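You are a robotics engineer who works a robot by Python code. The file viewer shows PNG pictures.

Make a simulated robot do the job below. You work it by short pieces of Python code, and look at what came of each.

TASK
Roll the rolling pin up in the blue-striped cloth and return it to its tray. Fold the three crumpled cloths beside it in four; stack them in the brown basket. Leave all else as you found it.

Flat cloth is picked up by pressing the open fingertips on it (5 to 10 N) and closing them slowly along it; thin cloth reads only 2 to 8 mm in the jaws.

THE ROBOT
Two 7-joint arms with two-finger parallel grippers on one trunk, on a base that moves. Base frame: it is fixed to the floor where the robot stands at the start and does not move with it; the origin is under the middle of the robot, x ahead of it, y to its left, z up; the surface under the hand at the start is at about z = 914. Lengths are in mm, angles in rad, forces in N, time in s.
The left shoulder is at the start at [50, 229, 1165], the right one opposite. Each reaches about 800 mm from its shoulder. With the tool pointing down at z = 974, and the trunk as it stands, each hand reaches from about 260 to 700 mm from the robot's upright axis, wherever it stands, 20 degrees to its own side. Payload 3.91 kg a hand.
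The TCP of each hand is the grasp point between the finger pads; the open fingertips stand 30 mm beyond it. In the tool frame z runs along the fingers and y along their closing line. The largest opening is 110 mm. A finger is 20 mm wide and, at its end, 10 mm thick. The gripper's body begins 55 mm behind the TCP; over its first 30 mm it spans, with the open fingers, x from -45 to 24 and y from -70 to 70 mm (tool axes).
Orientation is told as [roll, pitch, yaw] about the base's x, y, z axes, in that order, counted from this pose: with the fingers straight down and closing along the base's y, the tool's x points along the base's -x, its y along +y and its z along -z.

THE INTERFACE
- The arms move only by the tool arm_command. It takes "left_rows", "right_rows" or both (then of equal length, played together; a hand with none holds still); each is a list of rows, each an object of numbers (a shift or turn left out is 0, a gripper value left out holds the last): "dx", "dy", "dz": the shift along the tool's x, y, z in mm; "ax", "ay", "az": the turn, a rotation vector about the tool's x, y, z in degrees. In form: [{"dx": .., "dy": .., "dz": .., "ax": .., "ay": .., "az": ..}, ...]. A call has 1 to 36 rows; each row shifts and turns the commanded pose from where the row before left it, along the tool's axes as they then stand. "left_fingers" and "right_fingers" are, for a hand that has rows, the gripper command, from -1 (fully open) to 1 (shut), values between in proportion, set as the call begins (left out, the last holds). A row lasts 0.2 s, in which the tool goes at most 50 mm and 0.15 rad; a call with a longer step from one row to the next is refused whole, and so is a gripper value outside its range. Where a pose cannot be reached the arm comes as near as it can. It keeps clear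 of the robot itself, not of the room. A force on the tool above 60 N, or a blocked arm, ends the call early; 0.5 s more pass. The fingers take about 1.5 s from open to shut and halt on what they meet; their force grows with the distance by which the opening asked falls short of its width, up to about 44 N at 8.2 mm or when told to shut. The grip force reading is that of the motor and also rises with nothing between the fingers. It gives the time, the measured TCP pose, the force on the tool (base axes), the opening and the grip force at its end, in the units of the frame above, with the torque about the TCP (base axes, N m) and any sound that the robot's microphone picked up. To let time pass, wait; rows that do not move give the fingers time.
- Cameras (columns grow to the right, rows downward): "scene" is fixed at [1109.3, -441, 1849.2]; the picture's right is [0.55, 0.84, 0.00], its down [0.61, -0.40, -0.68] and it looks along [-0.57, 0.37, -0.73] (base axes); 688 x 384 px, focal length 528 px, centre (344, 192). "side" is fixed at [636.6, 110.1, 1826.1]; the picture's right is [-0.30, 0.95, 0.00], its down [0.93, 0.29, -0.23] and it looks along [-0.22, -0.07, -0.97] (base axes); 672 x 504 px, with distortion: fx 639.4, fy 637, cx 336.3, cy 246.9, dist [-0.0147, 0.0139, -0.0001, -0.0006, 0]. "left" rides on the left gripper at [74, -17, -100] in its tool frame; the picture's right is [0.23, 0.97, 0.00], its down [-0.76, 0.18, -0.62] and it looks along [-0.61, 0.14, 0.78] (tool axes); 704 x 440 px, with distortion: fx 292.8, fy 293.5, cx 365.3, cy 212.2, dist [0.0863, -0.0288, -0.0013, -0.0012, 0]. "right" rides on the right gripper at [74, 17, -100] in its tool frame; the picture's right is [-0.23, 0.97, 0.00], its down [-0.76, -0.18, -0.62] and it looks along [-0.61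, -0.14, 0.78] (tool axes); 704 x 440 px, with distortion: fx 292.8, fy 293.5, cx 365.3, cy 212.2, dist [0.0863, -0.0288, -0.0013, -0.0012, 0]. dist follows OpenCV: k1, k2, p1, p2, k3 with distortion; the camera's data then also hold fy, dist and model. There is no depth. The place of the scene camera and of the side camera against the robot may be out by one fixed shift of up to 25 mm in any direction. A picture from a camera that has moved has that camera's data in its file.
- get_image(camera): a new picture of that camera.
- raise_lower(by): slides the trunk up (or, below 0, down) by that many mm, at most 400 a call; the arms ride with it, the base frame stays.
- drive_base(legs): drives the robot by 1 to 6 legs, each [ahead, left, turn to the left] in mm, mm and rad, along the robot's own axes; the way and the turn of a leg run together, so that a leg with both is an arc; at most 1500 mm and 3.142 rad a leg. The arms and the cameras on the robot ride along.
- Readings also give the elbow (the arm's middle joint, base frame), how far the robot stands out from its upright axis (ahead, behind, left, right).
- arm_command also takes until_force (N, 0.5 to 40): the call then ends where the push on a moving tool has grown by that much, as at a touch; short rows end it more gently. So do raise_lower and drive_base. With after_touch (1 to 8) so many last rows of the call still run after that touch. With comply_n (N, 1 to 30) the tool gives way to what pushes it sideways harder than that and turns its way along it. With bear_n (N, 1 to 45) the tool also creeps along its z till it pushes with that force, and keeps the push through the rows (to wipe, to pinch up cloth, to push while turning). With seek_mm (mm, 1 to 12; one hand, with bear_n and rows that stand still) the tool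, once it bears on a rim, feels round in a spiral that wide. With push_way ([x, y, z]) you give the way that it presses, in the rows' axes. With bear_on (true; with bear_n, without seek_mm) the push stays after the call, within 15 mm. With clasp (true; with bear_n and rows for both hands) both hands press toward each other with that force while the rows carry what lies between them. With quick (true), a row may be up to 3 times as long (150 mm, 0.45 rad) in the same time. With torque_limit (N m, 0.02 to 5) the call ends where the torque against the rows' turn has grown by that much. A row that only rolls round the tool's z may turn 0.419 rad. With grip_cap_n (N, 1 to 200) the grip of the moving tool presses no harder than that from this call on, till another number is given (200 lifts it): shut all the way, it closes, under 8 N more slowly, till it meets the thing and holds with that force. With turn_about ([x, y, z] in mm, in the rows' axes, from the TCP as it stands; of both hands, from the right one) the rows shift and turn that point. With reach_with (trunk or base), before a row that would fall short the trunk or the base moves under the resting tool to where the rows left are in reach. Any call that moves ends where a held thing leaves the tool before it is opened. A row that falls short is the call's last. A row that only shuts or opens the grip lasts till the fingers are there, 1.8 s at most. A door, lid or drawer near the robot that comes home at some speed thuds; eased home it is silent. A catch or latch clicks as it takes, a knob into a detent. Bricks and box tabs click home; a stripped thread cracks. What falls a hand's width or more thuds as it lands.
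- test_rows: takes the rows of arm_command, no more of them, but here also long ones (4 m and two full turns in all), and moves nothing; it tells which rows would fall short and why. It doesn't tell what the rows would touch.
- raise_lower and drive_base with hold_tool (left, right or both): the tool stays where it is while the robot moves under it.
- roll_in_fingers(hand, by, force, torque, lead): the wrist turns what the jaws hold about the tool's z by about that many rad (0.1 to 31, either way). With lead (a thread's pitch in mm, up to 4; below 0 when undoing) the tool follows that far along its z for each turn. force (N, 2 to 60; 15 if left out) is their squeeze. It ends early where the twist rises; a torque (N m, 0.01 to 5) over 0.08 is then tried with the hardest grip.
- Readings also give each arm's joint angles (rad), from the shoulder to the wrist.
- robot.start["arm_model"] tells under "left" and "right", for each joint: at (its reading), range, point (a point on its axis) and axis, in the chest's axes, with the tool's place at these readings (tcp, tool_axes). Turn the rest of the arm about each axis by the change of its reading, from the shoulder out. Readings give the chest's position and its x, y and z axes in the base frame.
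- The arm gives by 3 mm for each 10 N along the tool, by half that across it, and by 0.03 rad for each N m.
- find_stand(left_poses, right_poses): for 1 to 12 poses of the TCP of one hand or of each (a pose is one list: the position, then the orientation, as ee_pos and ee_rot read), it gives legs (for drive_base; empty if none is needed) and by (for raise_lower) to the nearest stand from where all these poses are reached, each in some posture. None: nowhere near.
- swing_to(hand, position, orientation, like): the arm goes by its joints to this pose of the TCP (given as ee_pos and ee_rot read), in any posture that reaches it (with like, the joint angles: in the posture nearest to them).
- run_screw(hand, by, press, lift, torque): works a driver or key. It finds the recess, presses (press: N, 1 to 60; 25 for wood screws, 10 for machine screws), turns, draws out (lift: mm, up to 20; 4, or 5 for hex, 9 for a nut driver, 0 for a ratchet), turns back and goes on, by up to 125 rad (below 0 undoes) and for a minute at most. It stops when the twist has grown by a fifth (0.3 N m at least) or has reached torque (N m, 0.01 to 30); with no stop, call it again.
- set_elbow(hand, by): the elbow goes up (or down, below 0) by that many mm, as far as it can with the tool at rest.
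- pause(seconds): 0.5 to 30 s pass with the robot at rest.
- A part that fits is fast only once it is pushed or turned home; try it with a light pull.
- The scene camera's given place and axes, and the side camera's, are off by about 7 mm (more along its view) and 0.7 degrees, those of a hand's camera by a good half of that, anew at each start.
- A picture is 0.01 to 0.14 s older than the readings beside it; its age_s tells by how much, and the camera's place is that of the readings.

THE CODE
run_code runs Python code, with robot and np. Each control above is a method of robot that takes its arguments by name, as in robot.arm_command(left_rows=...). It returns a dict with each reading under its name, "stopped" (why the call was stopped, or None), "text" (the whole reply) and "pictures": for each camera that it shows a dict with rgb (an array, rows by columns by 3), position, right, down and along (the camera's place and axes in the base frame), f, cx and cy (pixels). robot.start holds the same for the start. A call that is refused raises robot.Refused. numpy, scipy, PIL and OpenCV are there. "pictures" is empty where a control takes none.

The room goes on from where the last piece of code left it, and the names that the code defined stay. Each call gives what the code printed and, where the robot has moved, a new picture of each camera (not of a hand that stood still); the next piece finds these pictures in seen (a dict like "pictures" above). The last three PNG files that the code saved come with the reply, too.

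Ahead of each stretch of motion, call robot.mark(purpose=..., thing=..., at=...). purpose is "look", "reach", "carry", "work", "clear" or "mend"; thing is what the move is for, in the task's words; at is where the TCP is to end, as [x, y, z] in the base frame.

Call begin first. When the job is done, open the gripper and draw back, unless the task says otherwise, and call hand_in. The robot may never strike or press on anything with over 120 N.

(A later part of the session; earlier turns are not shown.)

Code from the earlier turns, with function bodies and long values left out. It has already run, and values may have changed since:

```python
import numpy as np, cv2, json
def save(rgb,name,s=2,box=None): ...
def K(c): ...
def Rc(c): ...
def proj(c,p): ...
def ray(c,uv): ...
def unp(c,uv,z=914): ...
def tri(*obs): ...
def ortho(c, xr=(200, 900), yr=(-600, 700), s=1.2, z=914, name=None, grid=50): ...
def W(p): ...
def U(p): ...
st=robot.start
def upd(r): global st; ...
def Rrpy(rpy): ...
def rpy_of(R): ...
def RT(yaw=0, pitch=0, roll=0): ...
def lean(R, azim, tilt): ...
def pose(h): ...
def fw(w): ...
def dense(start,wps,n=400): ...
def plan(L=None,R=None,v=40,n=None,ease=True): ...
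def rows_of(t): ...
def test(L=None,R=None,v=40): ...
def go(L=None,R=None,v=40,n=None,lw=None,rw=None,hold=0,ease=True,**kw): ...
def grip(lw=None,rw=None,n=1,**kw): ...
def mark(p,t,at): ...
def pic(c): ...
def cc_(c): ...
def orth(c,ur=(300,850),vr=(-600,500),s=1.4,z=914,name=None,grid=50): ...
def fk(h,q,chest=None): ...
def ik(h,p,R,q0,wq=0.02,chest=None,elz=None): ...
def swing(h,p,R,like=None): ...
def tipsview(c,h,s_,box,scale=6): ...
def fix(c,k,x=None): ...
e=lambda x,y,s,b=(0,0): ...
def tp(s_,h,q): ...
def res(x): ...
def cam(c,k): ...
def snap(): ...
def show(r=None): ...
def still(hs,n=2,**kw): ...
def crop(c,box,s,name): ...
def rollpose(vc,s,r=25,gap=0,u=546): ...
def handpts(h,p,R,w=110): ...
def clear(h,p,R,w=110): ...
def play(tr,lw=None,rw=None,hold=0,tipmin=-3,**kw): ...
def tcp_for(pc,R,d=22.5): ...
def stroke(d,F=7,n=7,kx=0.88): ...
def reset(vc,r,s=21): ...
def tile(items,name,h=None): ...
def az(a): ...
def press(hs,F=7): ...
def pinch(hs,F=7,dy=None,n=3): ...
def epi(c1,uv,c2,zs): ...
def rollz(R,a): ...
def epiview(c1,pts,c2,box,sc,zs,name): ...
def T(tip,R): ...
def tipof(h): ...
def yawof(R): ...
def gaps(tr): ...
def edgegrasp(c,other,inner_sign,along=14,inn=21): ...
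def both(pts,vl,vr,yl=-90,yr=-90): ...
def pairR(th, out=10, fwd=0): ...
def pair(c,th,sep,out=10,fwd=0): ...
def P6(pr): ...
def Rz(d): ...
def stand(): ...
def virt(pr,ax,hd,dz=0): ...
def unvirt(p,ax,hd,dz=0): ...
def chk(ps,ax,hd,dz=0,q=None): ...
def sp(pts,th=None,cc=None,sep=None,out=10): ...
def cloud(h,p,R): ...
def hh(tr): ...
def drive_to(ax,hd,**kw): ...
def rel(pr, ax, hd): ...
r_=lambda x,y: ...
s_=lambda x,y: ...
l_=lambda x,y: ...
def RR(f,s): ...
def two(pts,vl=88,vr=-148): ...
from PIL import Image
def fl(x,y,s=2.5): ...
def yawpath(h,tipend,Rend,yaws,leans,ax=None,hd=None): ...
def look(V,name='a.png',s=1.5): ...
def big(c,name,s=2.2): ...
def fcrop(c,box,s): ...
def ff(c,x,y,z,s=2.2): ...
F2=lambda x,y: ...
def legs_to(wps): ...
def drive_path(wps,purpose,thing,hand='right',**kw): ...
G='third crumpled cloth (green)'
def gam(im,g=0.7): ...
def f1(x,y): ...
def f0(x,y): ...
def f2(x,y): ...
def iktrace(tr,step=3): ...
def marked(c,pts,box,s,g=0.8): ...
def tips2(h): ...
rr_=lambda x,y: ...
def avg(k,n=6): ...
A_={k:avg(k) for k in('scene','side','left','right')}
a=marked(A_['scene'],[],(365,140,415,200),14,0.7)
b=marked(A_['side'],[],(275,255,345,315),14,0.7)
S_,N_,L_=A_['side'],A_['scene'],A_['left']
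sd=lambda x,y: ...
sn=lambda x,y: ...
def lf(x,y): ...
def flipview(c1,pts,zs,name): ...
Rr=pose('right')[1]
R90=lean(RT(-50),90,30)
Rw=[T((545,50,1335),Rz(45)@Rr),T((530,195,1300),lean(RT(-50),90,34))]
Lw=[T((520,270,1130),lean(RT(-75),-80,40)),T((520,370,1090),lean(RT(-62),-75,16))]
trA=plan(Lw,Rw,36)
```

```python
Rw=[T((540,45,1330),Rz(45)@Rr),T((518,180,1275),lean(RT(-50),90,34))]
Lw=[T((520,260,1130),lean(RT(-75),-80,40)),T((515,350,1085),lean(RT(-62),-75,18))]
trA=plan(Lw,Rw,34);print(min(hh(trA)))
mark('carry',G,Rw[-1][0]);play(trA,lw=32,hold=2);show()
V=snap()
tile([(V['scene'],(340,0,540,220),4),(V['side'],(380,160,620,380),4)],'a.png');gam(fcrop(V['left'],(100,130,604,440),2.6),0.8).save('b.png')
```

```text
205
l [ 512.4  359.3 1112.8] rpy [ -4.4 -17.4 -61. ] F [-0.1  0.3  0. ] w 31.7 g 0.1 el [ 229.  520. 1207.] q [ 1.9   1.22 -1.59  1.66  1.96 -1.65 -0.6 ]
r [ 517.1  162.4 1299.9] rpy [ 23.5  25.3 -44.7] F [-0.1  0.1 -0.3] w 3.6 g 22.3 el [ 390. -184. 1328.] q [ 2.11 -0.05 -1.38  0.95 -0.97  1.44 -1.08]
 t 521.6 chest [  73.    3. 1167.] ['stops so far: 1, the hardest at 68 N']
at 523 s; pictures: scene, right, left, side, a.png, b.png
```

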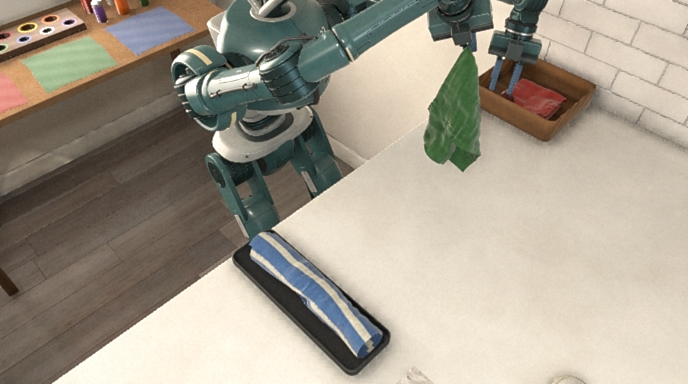

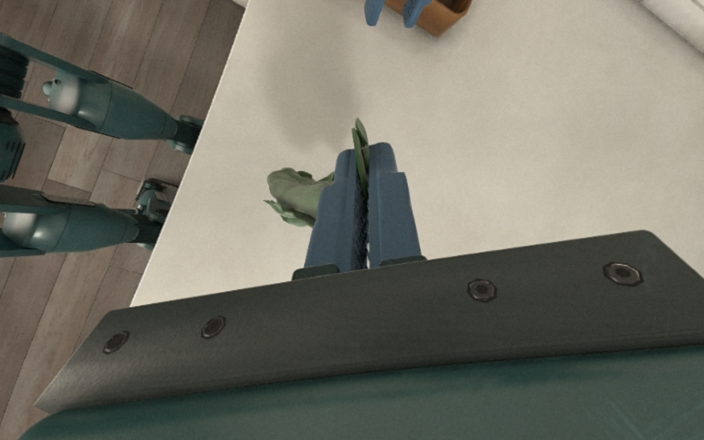

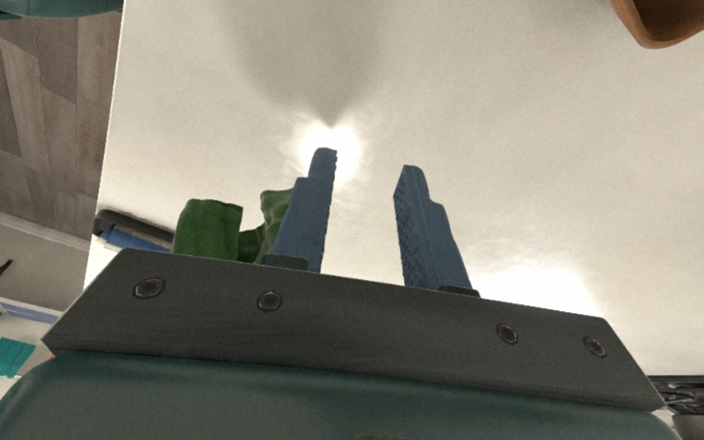

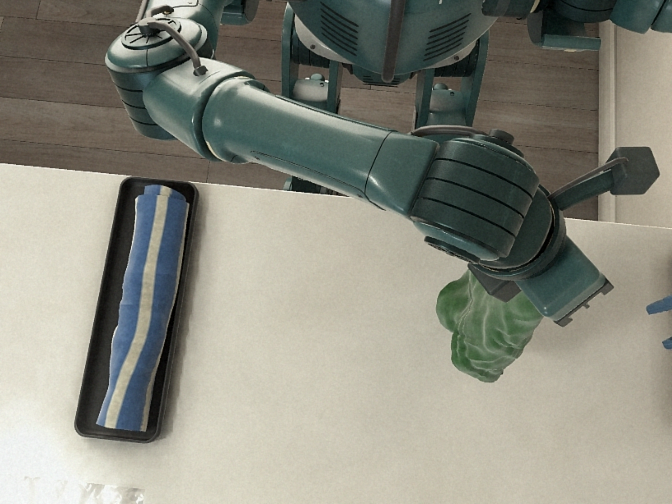

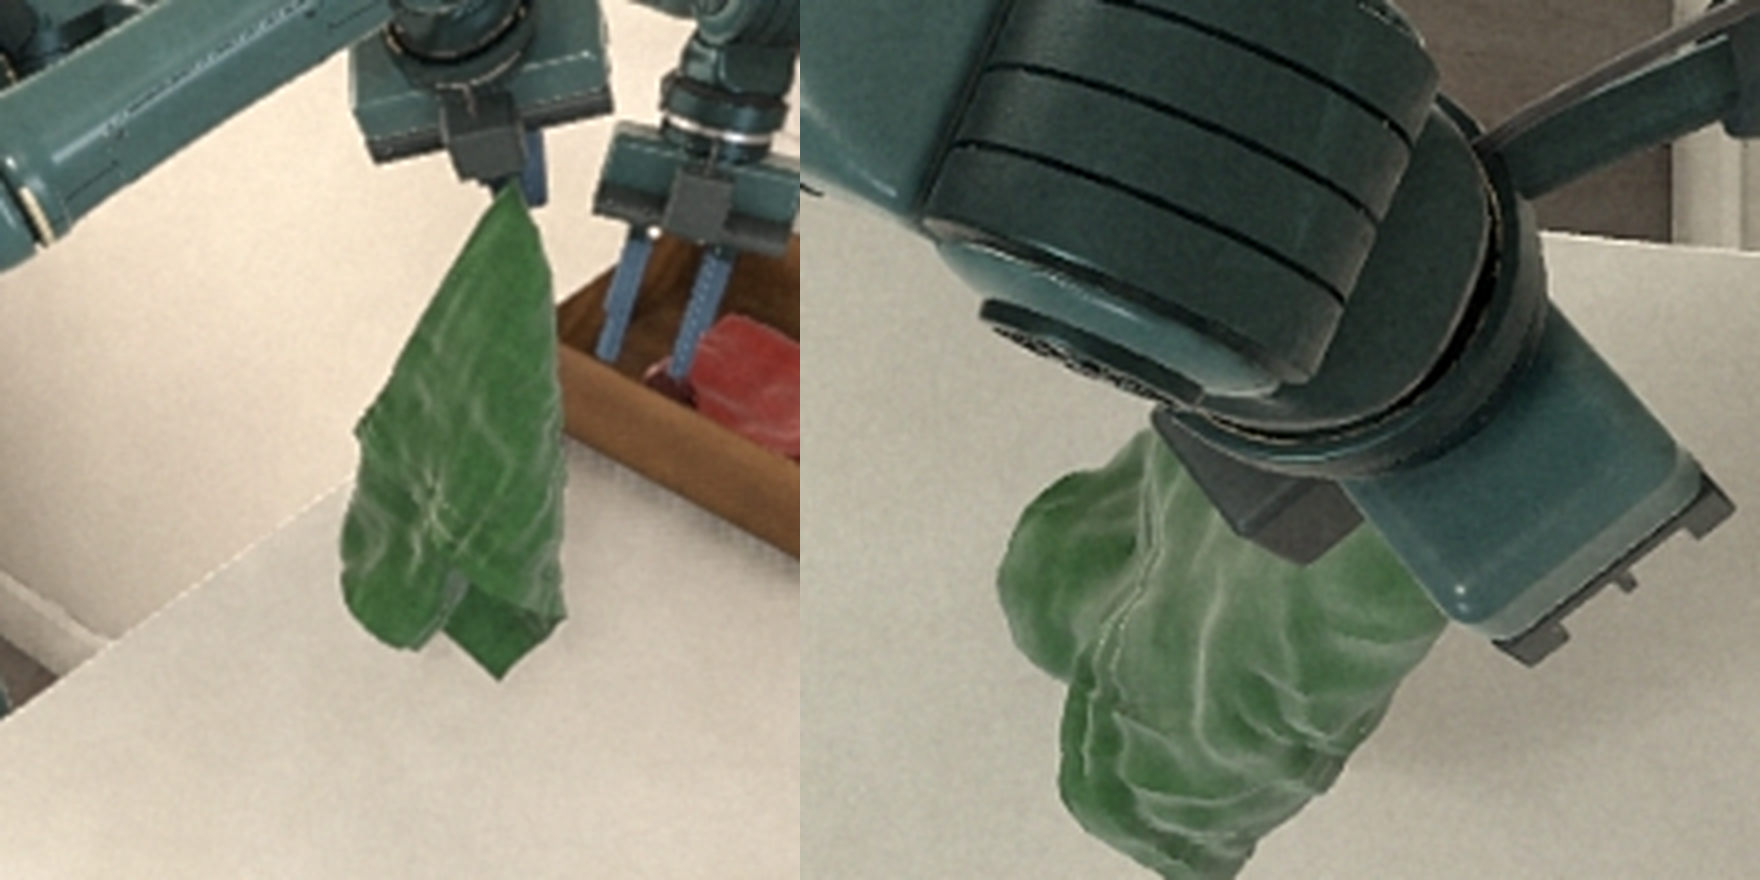

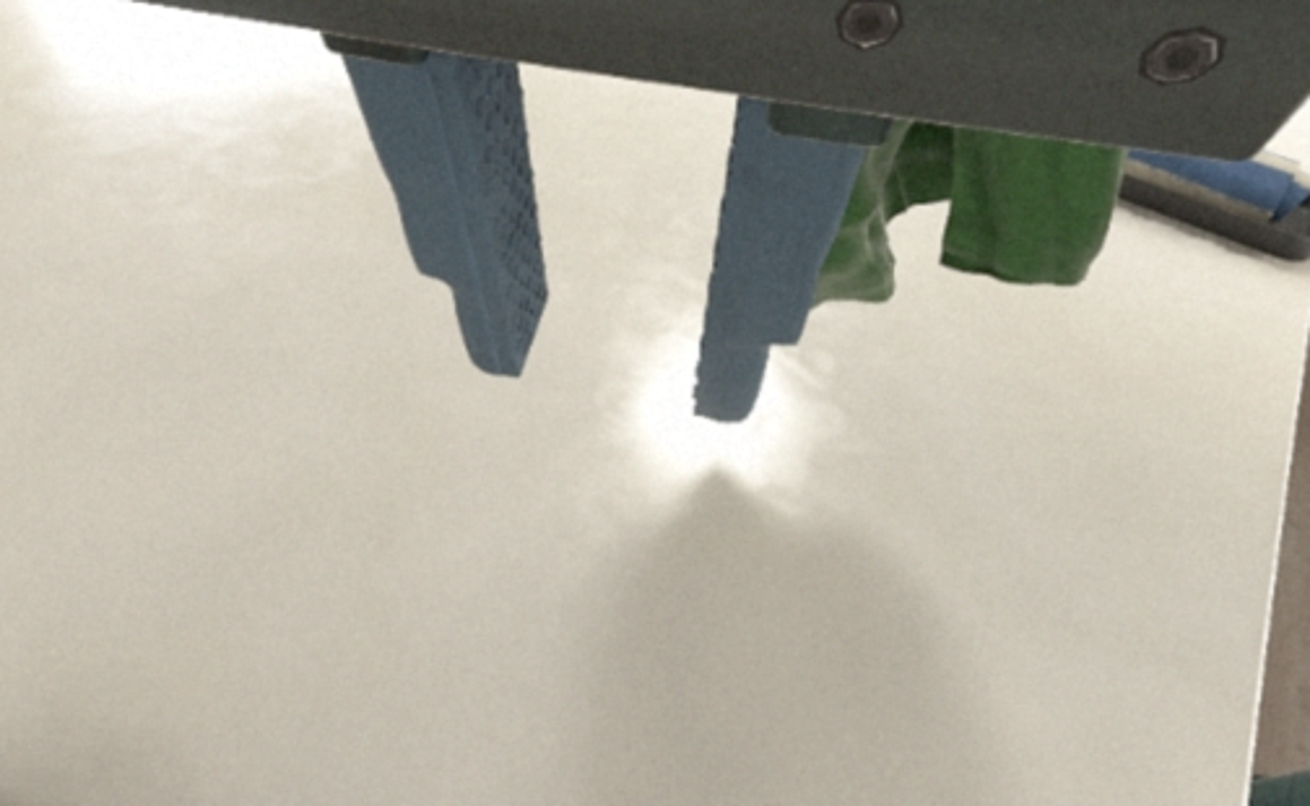

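```python
Rw=[T((516,172,1232),lean(RT(-50),90,32)),T((510,60,1115),lean(RT(-50),90,27)),T((500,-120,948),lean(RT(-50),90,18))]
mark('work',G,Rw[-1][0]);go(R=Rw,v=30,hold=1);show()
V=snap()
gam(ortho(V['side'],(350,720),(-200,330),2.6,920),0.8).save('a.png')
tile([(V['scene'],(280,110,500,280),6)],'b.png');gam(fcrop(V['left'],(250,130,604,400),3.6),0.8).save('c.png')
```

```text
l [ 512.5  359.4 1112.7] rpy [ -4.4 -17.5 -61.1] F [0.1 0.4 0.1] w 31.7 g 0.1 el [ 229.  520. 1207.] q [ 1.9   1.22 -1.59  1.66  1.96 -1.65 -0.6 ]
r [ 500.8 -129.   976.6] rpy [ 11.7  13.8 -48.6] F [-0.1  0.1  0. ] w 3.6 g 21.9 el [ 347. -443. 1190.] q [ 1.7   0.87 -1.75  1.95 -1.37  1.18 -1.21]
 t 528.1 chest [  73.    3. 1167.] ['stops so far: 1, the hardest at 68 N']
at 528 s; pictures: scene, right, side, a.png, b.png, c.png
```

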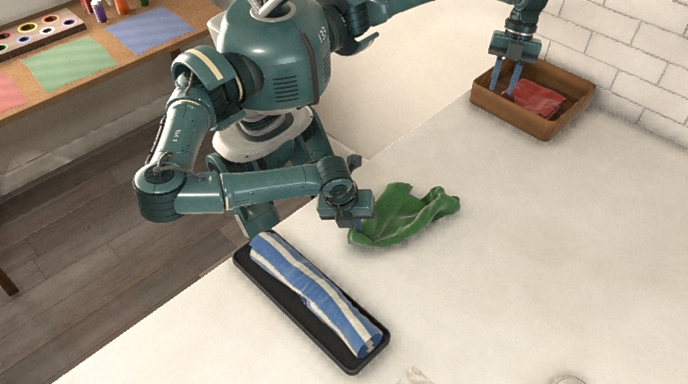

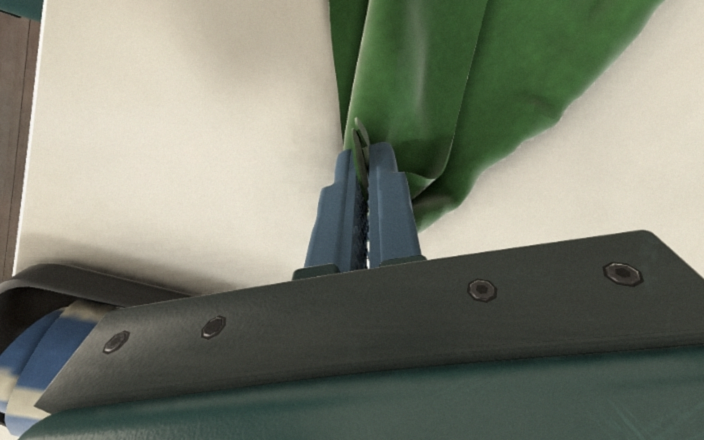

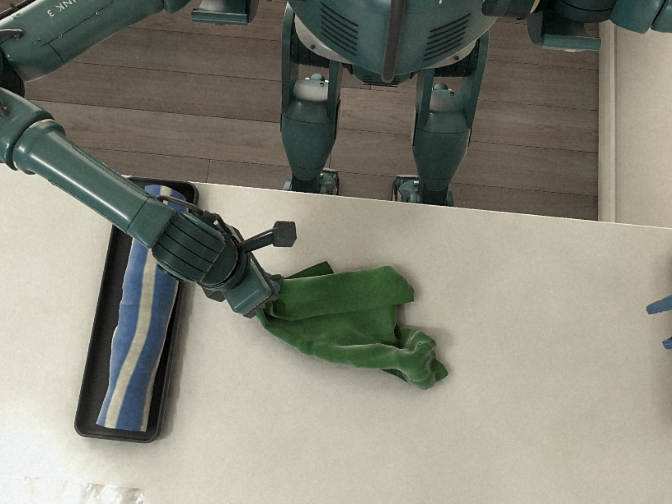

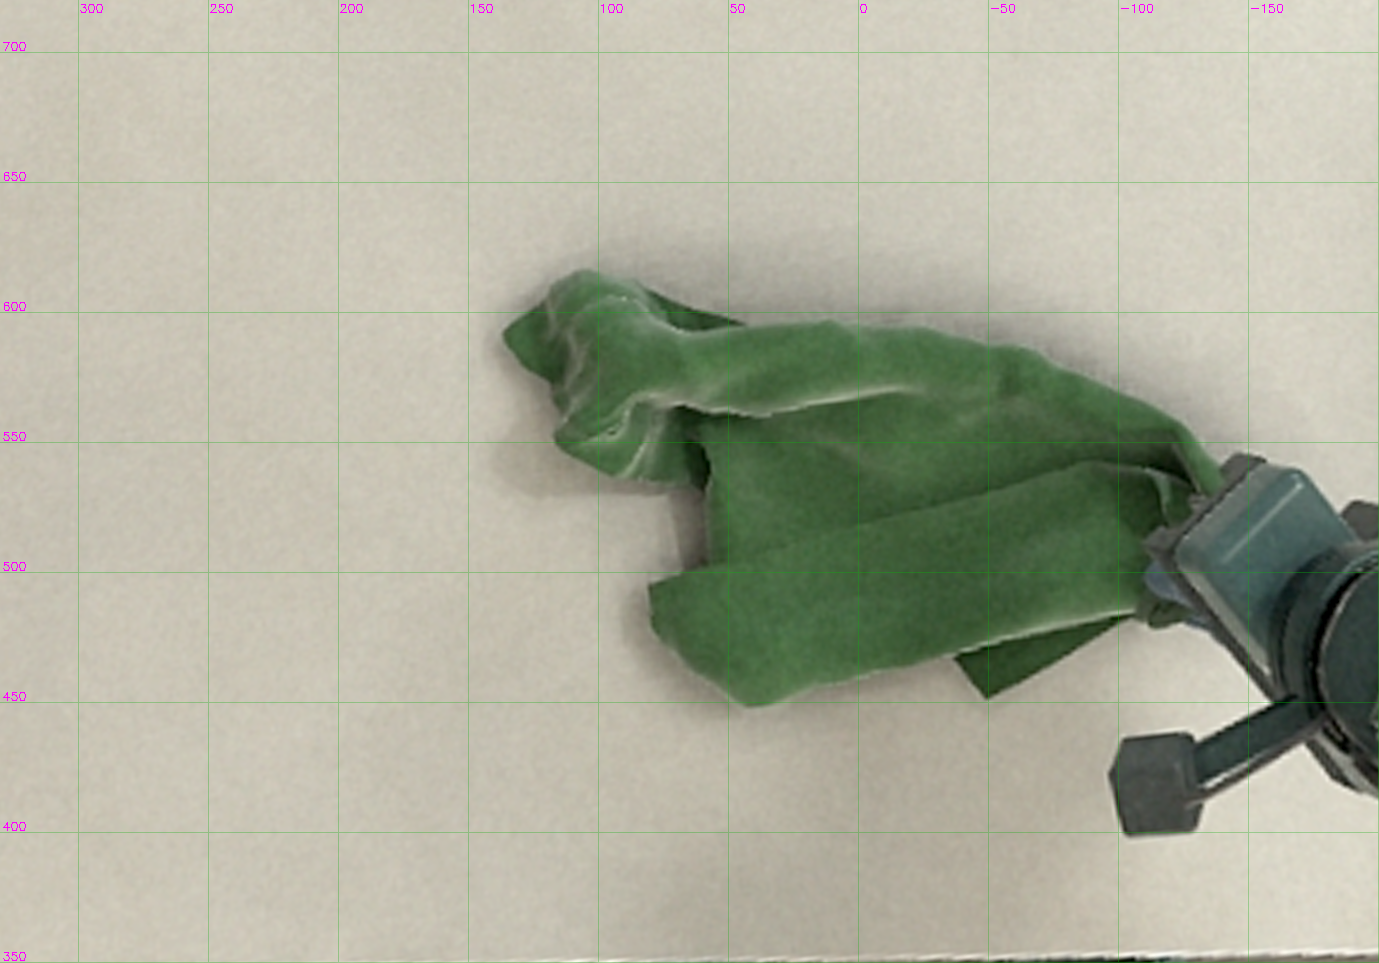

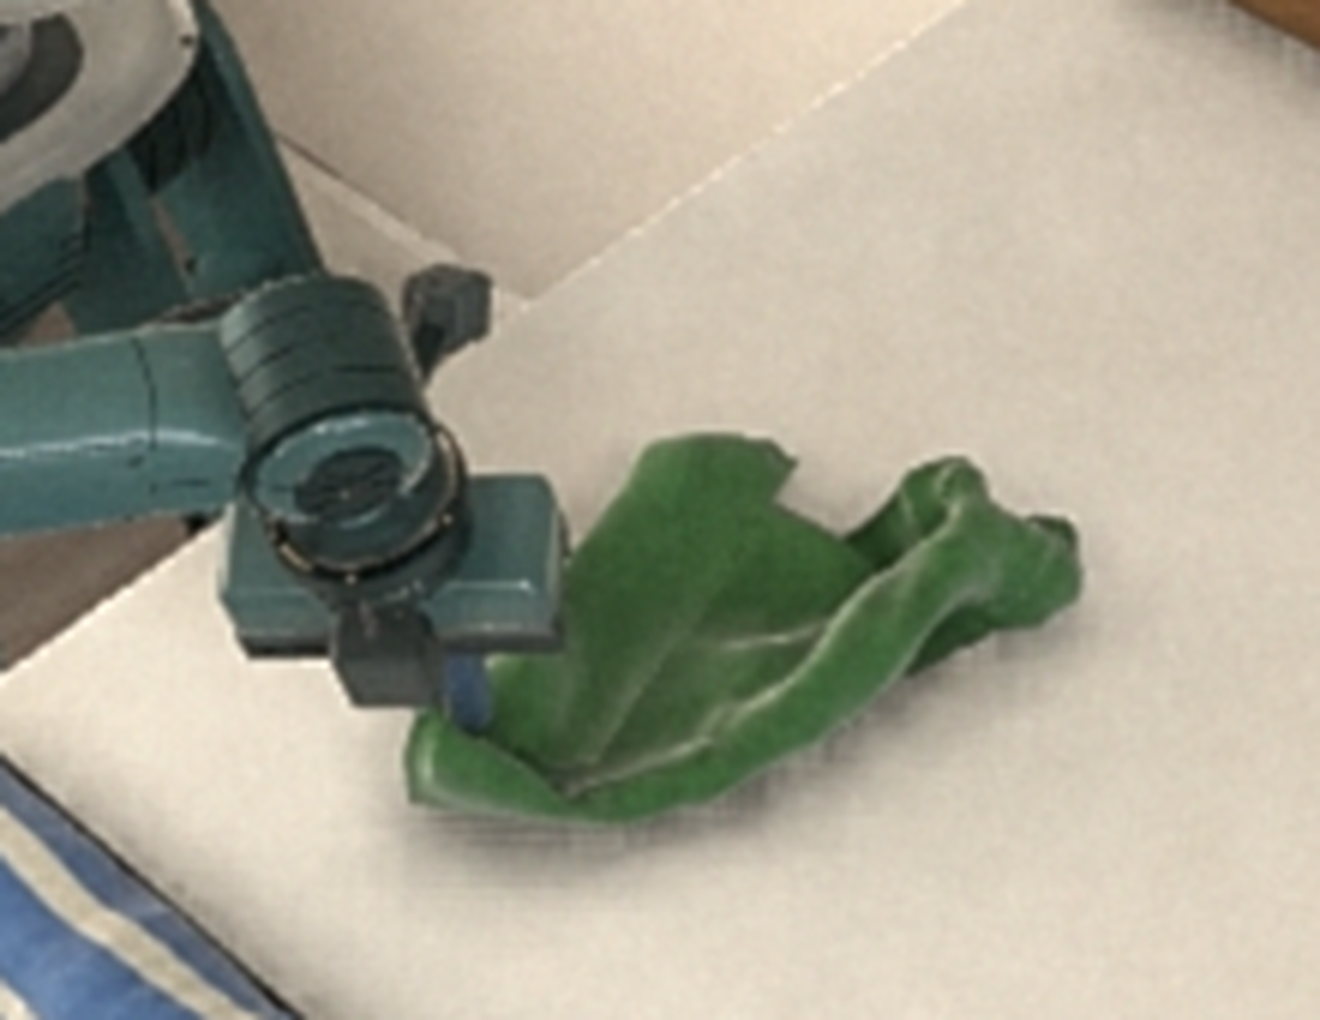

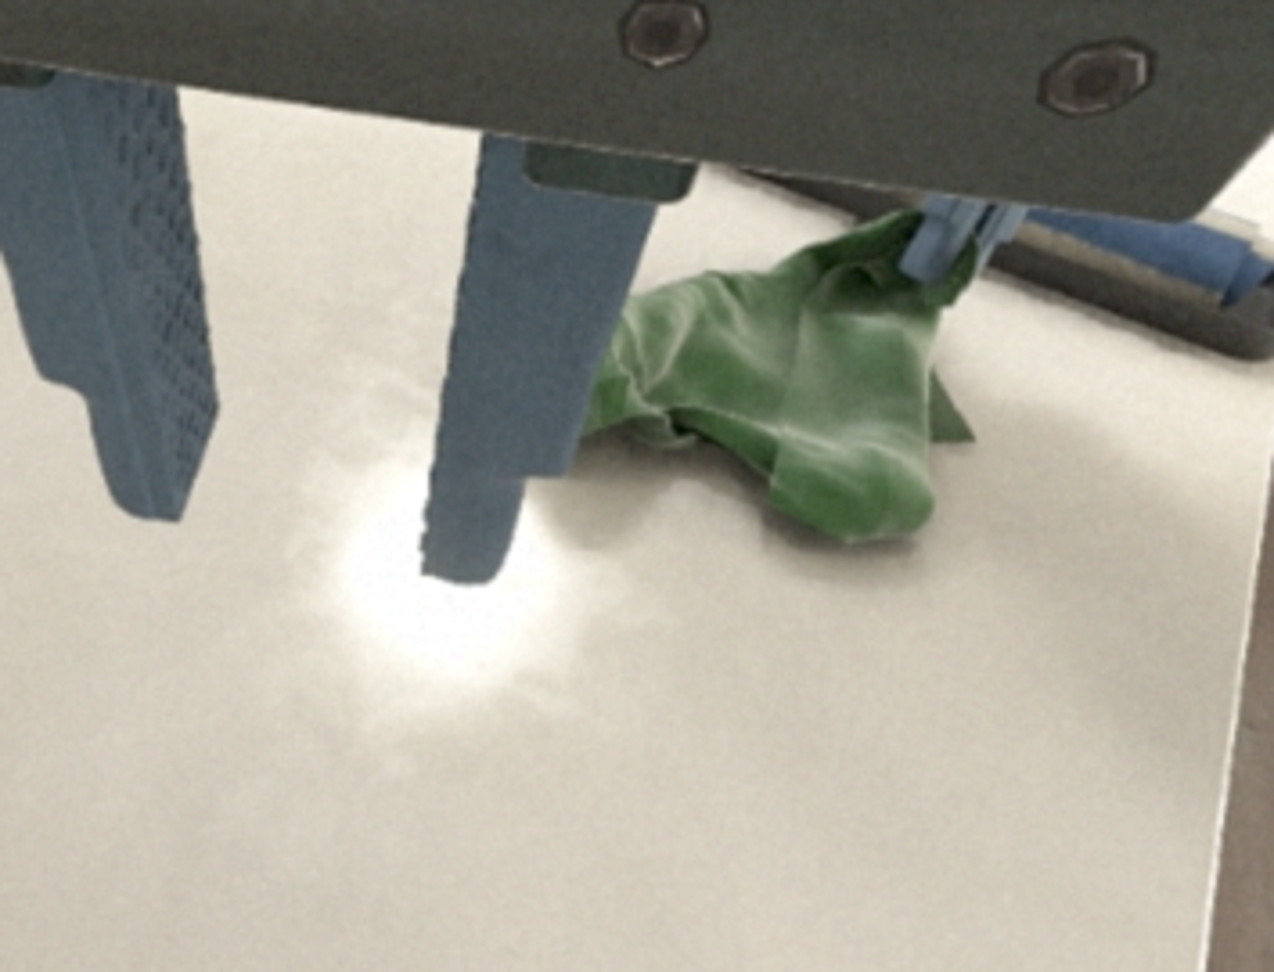

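```python
A_={k:avg(k) for k in('scene','side','left')};S_,N_,L_=A_['side'],A_['scene'],A_['left']
gam(Image.fromarray(S_['rgb']).crop((350,250,470,400)).resize((960,1200),Image.BICUBIC),0.65).save('a.png')
gam(Image.fromarray(N_['rgb']).crop((375,170,475,240)).resize((1400,980),Image.BICUBIC),0.65).save('b.png')
gam(fcrop(L_,(400,180,530,295),10),0.7).save('c.png')
```

```text
at 528 s; pictures: a.png, b.png, c.png
```

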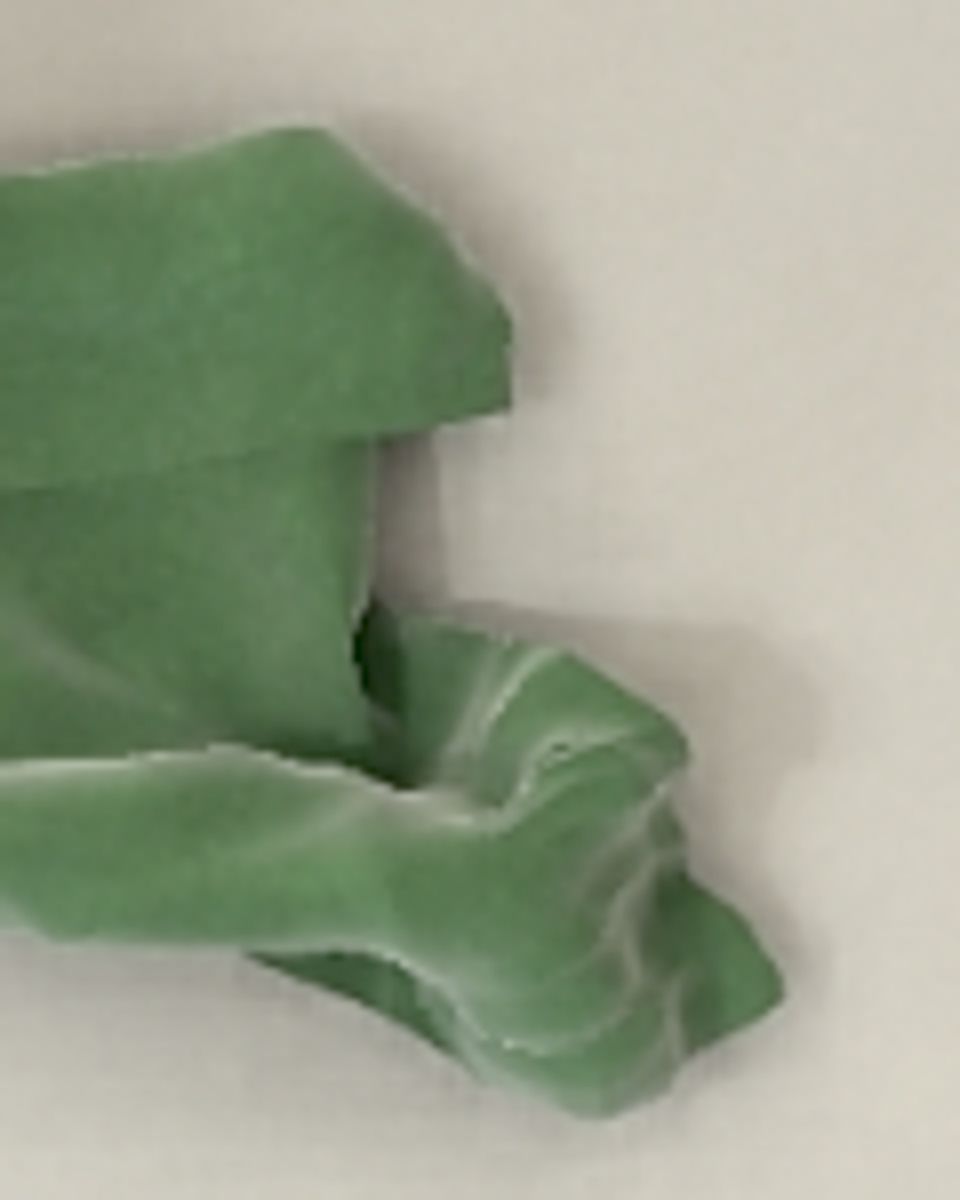

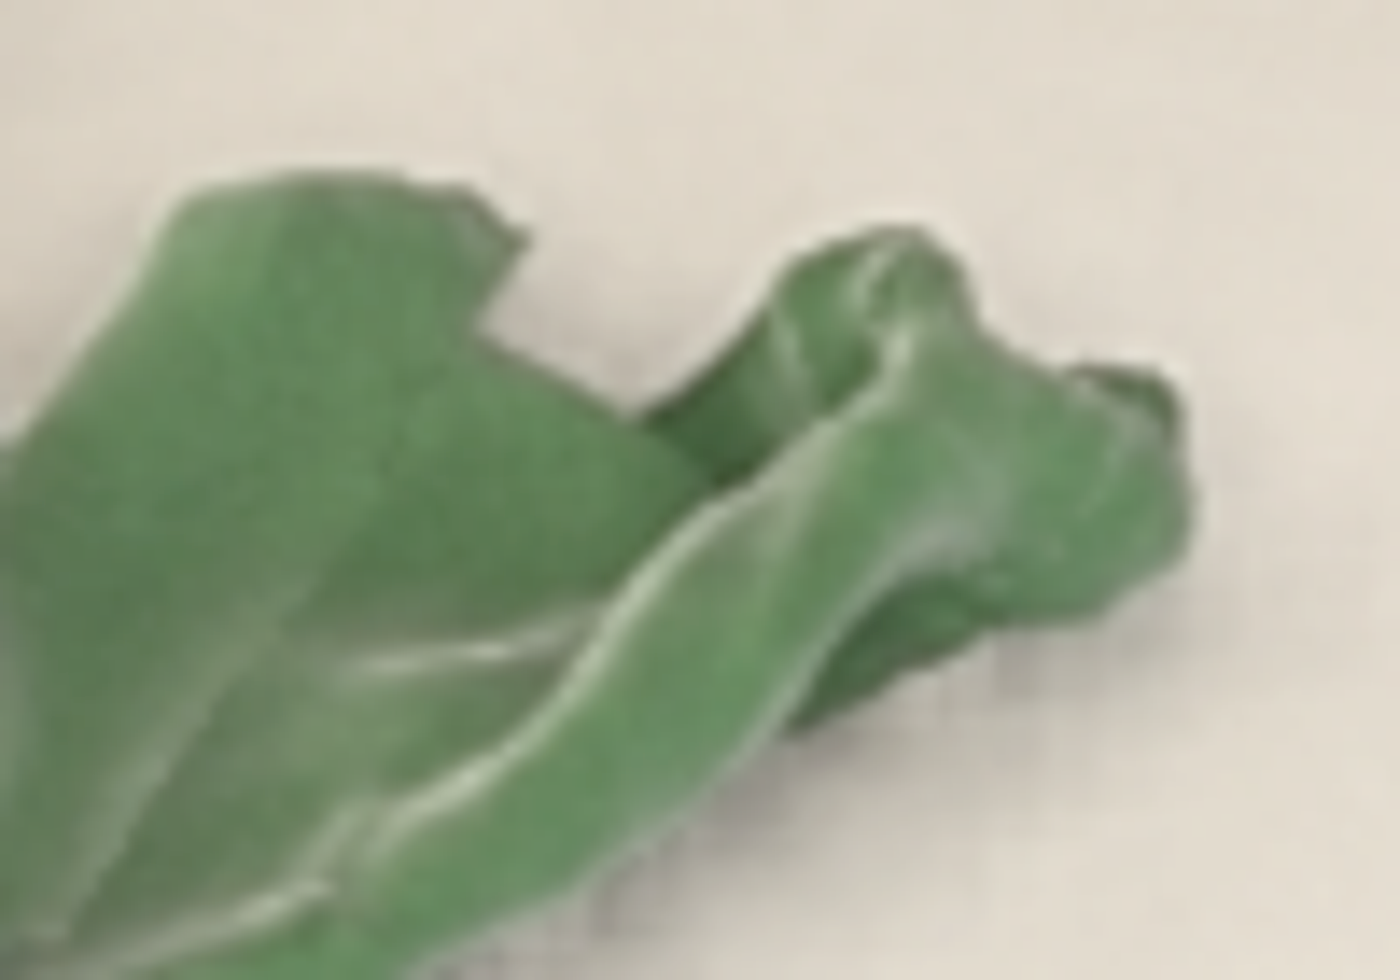

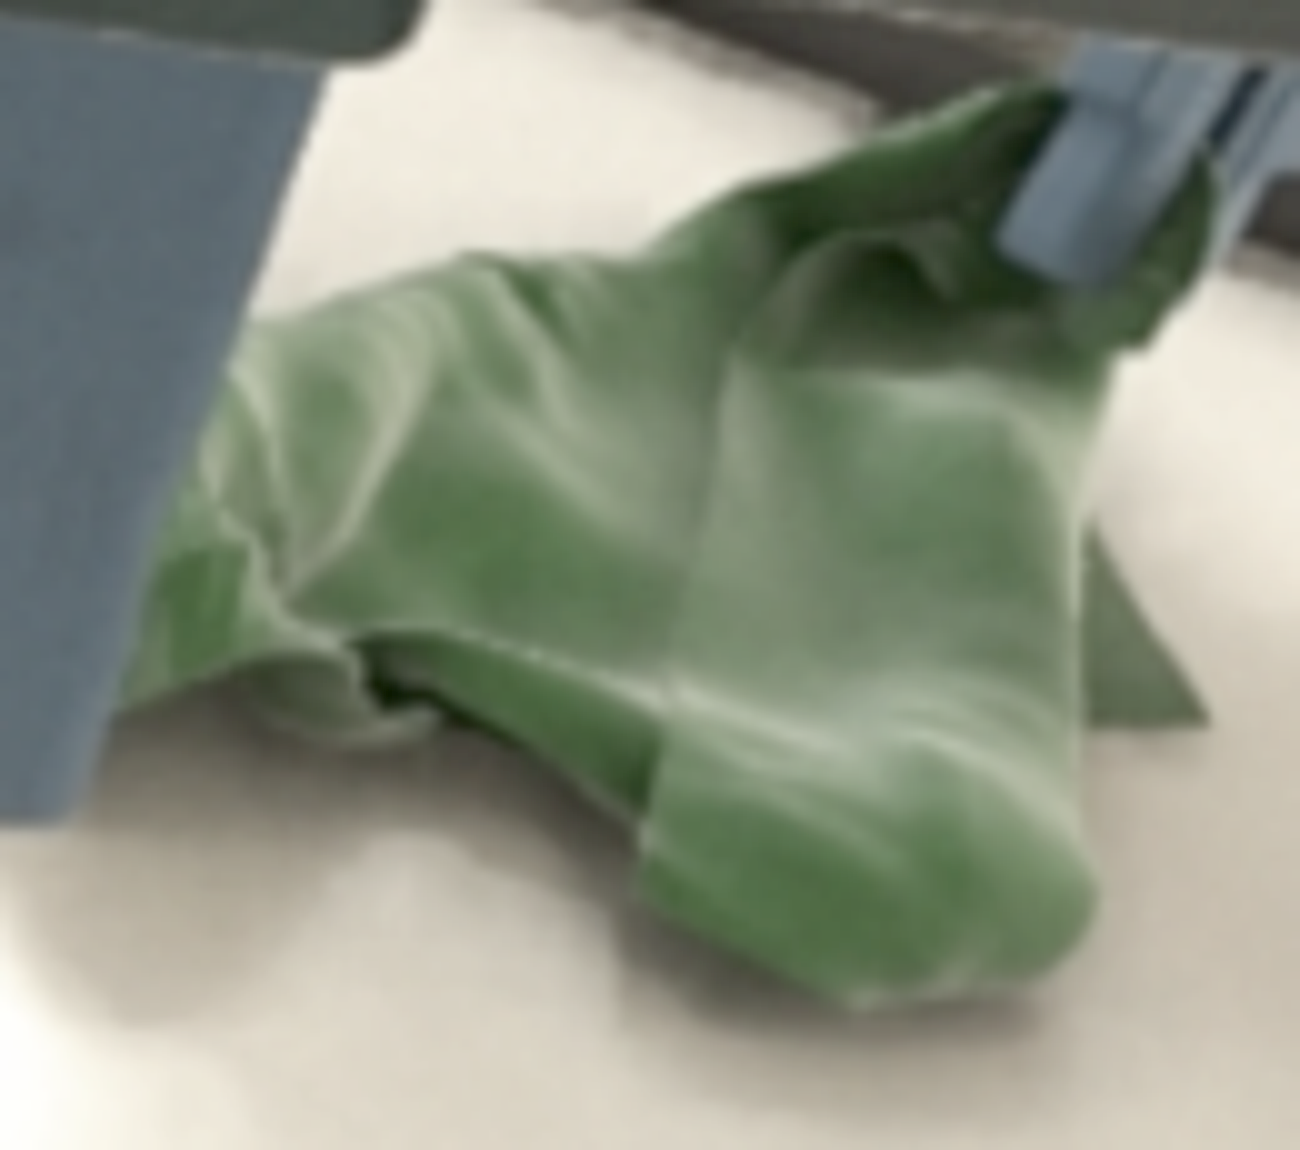

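```python
sd=lambda x,y:e(x,y,8,(350,250)); sn=lambda x,y:e(x,y,14,(375,170))
def lf(x,y): return (703-(x/10-.5+400),439-(y/10-.5+180))
print('D',tri((S_,sd(512,410)),(N_,sn(530,240)),(L_,lf(640,880))),tri((S_,sd(512,410)),(N_,sn(530,240))),tri((S_,sd(512,410)),(L_,lf(640,880))),tri((S_,sd(512,410)),(L_,lf(645,830))))
print('D2',tri((S_,sd(512,318)),(N_,sn(465,188))),tri((S_,sd(512,318)),(L_,lf(850,1005))))
print('cross',tri((S_,sd(372,440)),(N_,sn(480,335)),(L_,lf(668,700))))
print('near bend',tri((S_,sd(310,128)),(N_,sn(185,200)),(L_,lf(1095,890))))
print('B',tri((S_,proj(S_,[452,-50,920])[0]),(L_,lf(1210,720))))
print('C',tri((S_,sd(785,995)),(N_,sn(1170,380))))
print('knee',tri((S_,sd(688,750)),(N_,sn(915,232))),'far bump',tri((S_,sd(605,1115)),(N_,sn(1185,540))))
print(L_['position'])
```

```text
D (array([493.9,  78.4, 928.8]), [3.2, 2.6, 5.4]) (array([495.5,  80.2, 925.3]), [0.6, 0.6]) (array([492.8,  79.2, 930.9]), [4.1, 4.1]) (array([494.6,  78.5, 938.2]), [3.5, 3.5])
D2 (array([480.4,  78.9, 928.1]), [0.3, 0.3]) (array([470. ,  77.7, 926.9]), [9.9, 9.9])
cross (array([504.6,  51.5, 937.6]), [4.2, 5.3, 6.8])
near bend (array([448.9,  38.4, 934.8]), [2.7, 3.6, 6.1])
B (array([446.3, -50.5, 919.6]), [5.6, 5.6])
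C (array([591. , 136. , 922.9]), [0.9, 0.9])
knee (array([552.4, 112. , 947.1]), [2.1, 2.1]) far bump (array([615.4, 106.9, 925.1]), [0.3, 0.3])
[ 453.67113919  442.80142004 1183.4111122 ]
at 528 s; pictures: none, as the robot has not moved
```

```python
Lw=[T((495,190,1030),lean(RT(-78),-85,10)),T((481,76,968),RT(-86))]
tr=plan(L=Lw,v=36);print(min(hh({'left':tr['left'],'right':[pose('right')]*len(tr['left'])})))
mark('reach',G,Lw[-1][0]);play(tr,lw=42,hold=1);show()
V=snap();L2=avg('left');S2=avg('side');N2=avg('scene')
gam(fcrop(L2,(200,170,504,400),4.5),0.7).save('a.png')
a=marked(N2,tips2('left'),(365,140,475,240),8,0.7);b=marked(S2,tips2('left'),(360,230,470,330),8,0.7)
Image.fromarray(np.hstack([a,b])).save('b.png')
gam(ortho(L2,(420,640),(0,180),5,926,grid=20),0.7).save('c.png')
```

```text
96
l [480.4  75.6 997.1] rpy [  0.    0.3 -86.2] F [0.2 0.4 0.1] w 41.7 g 0.1 el [ 396.  362. 1218.] q [ 1.76  0.47 -1.73  1.86  1.72 -1.46 -0.16]
r [ 501.  -128.9  977. ] rpy [ 11.7  13.8 -48.6] F [ 0.1 -0.1  0.2] w 3.6 g 22.2 el [ 347. -444. 1193.] q [ 1.71  0.87 -1.77  1.95 -1.36  1.17 -1.22]
 t 530.8 chest [  73.    3. 1166.] ['stops so far: 1, the hardest at 68 N']
at 531 s; pictures: scene, left, side, a.png, b.png, c.png
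```

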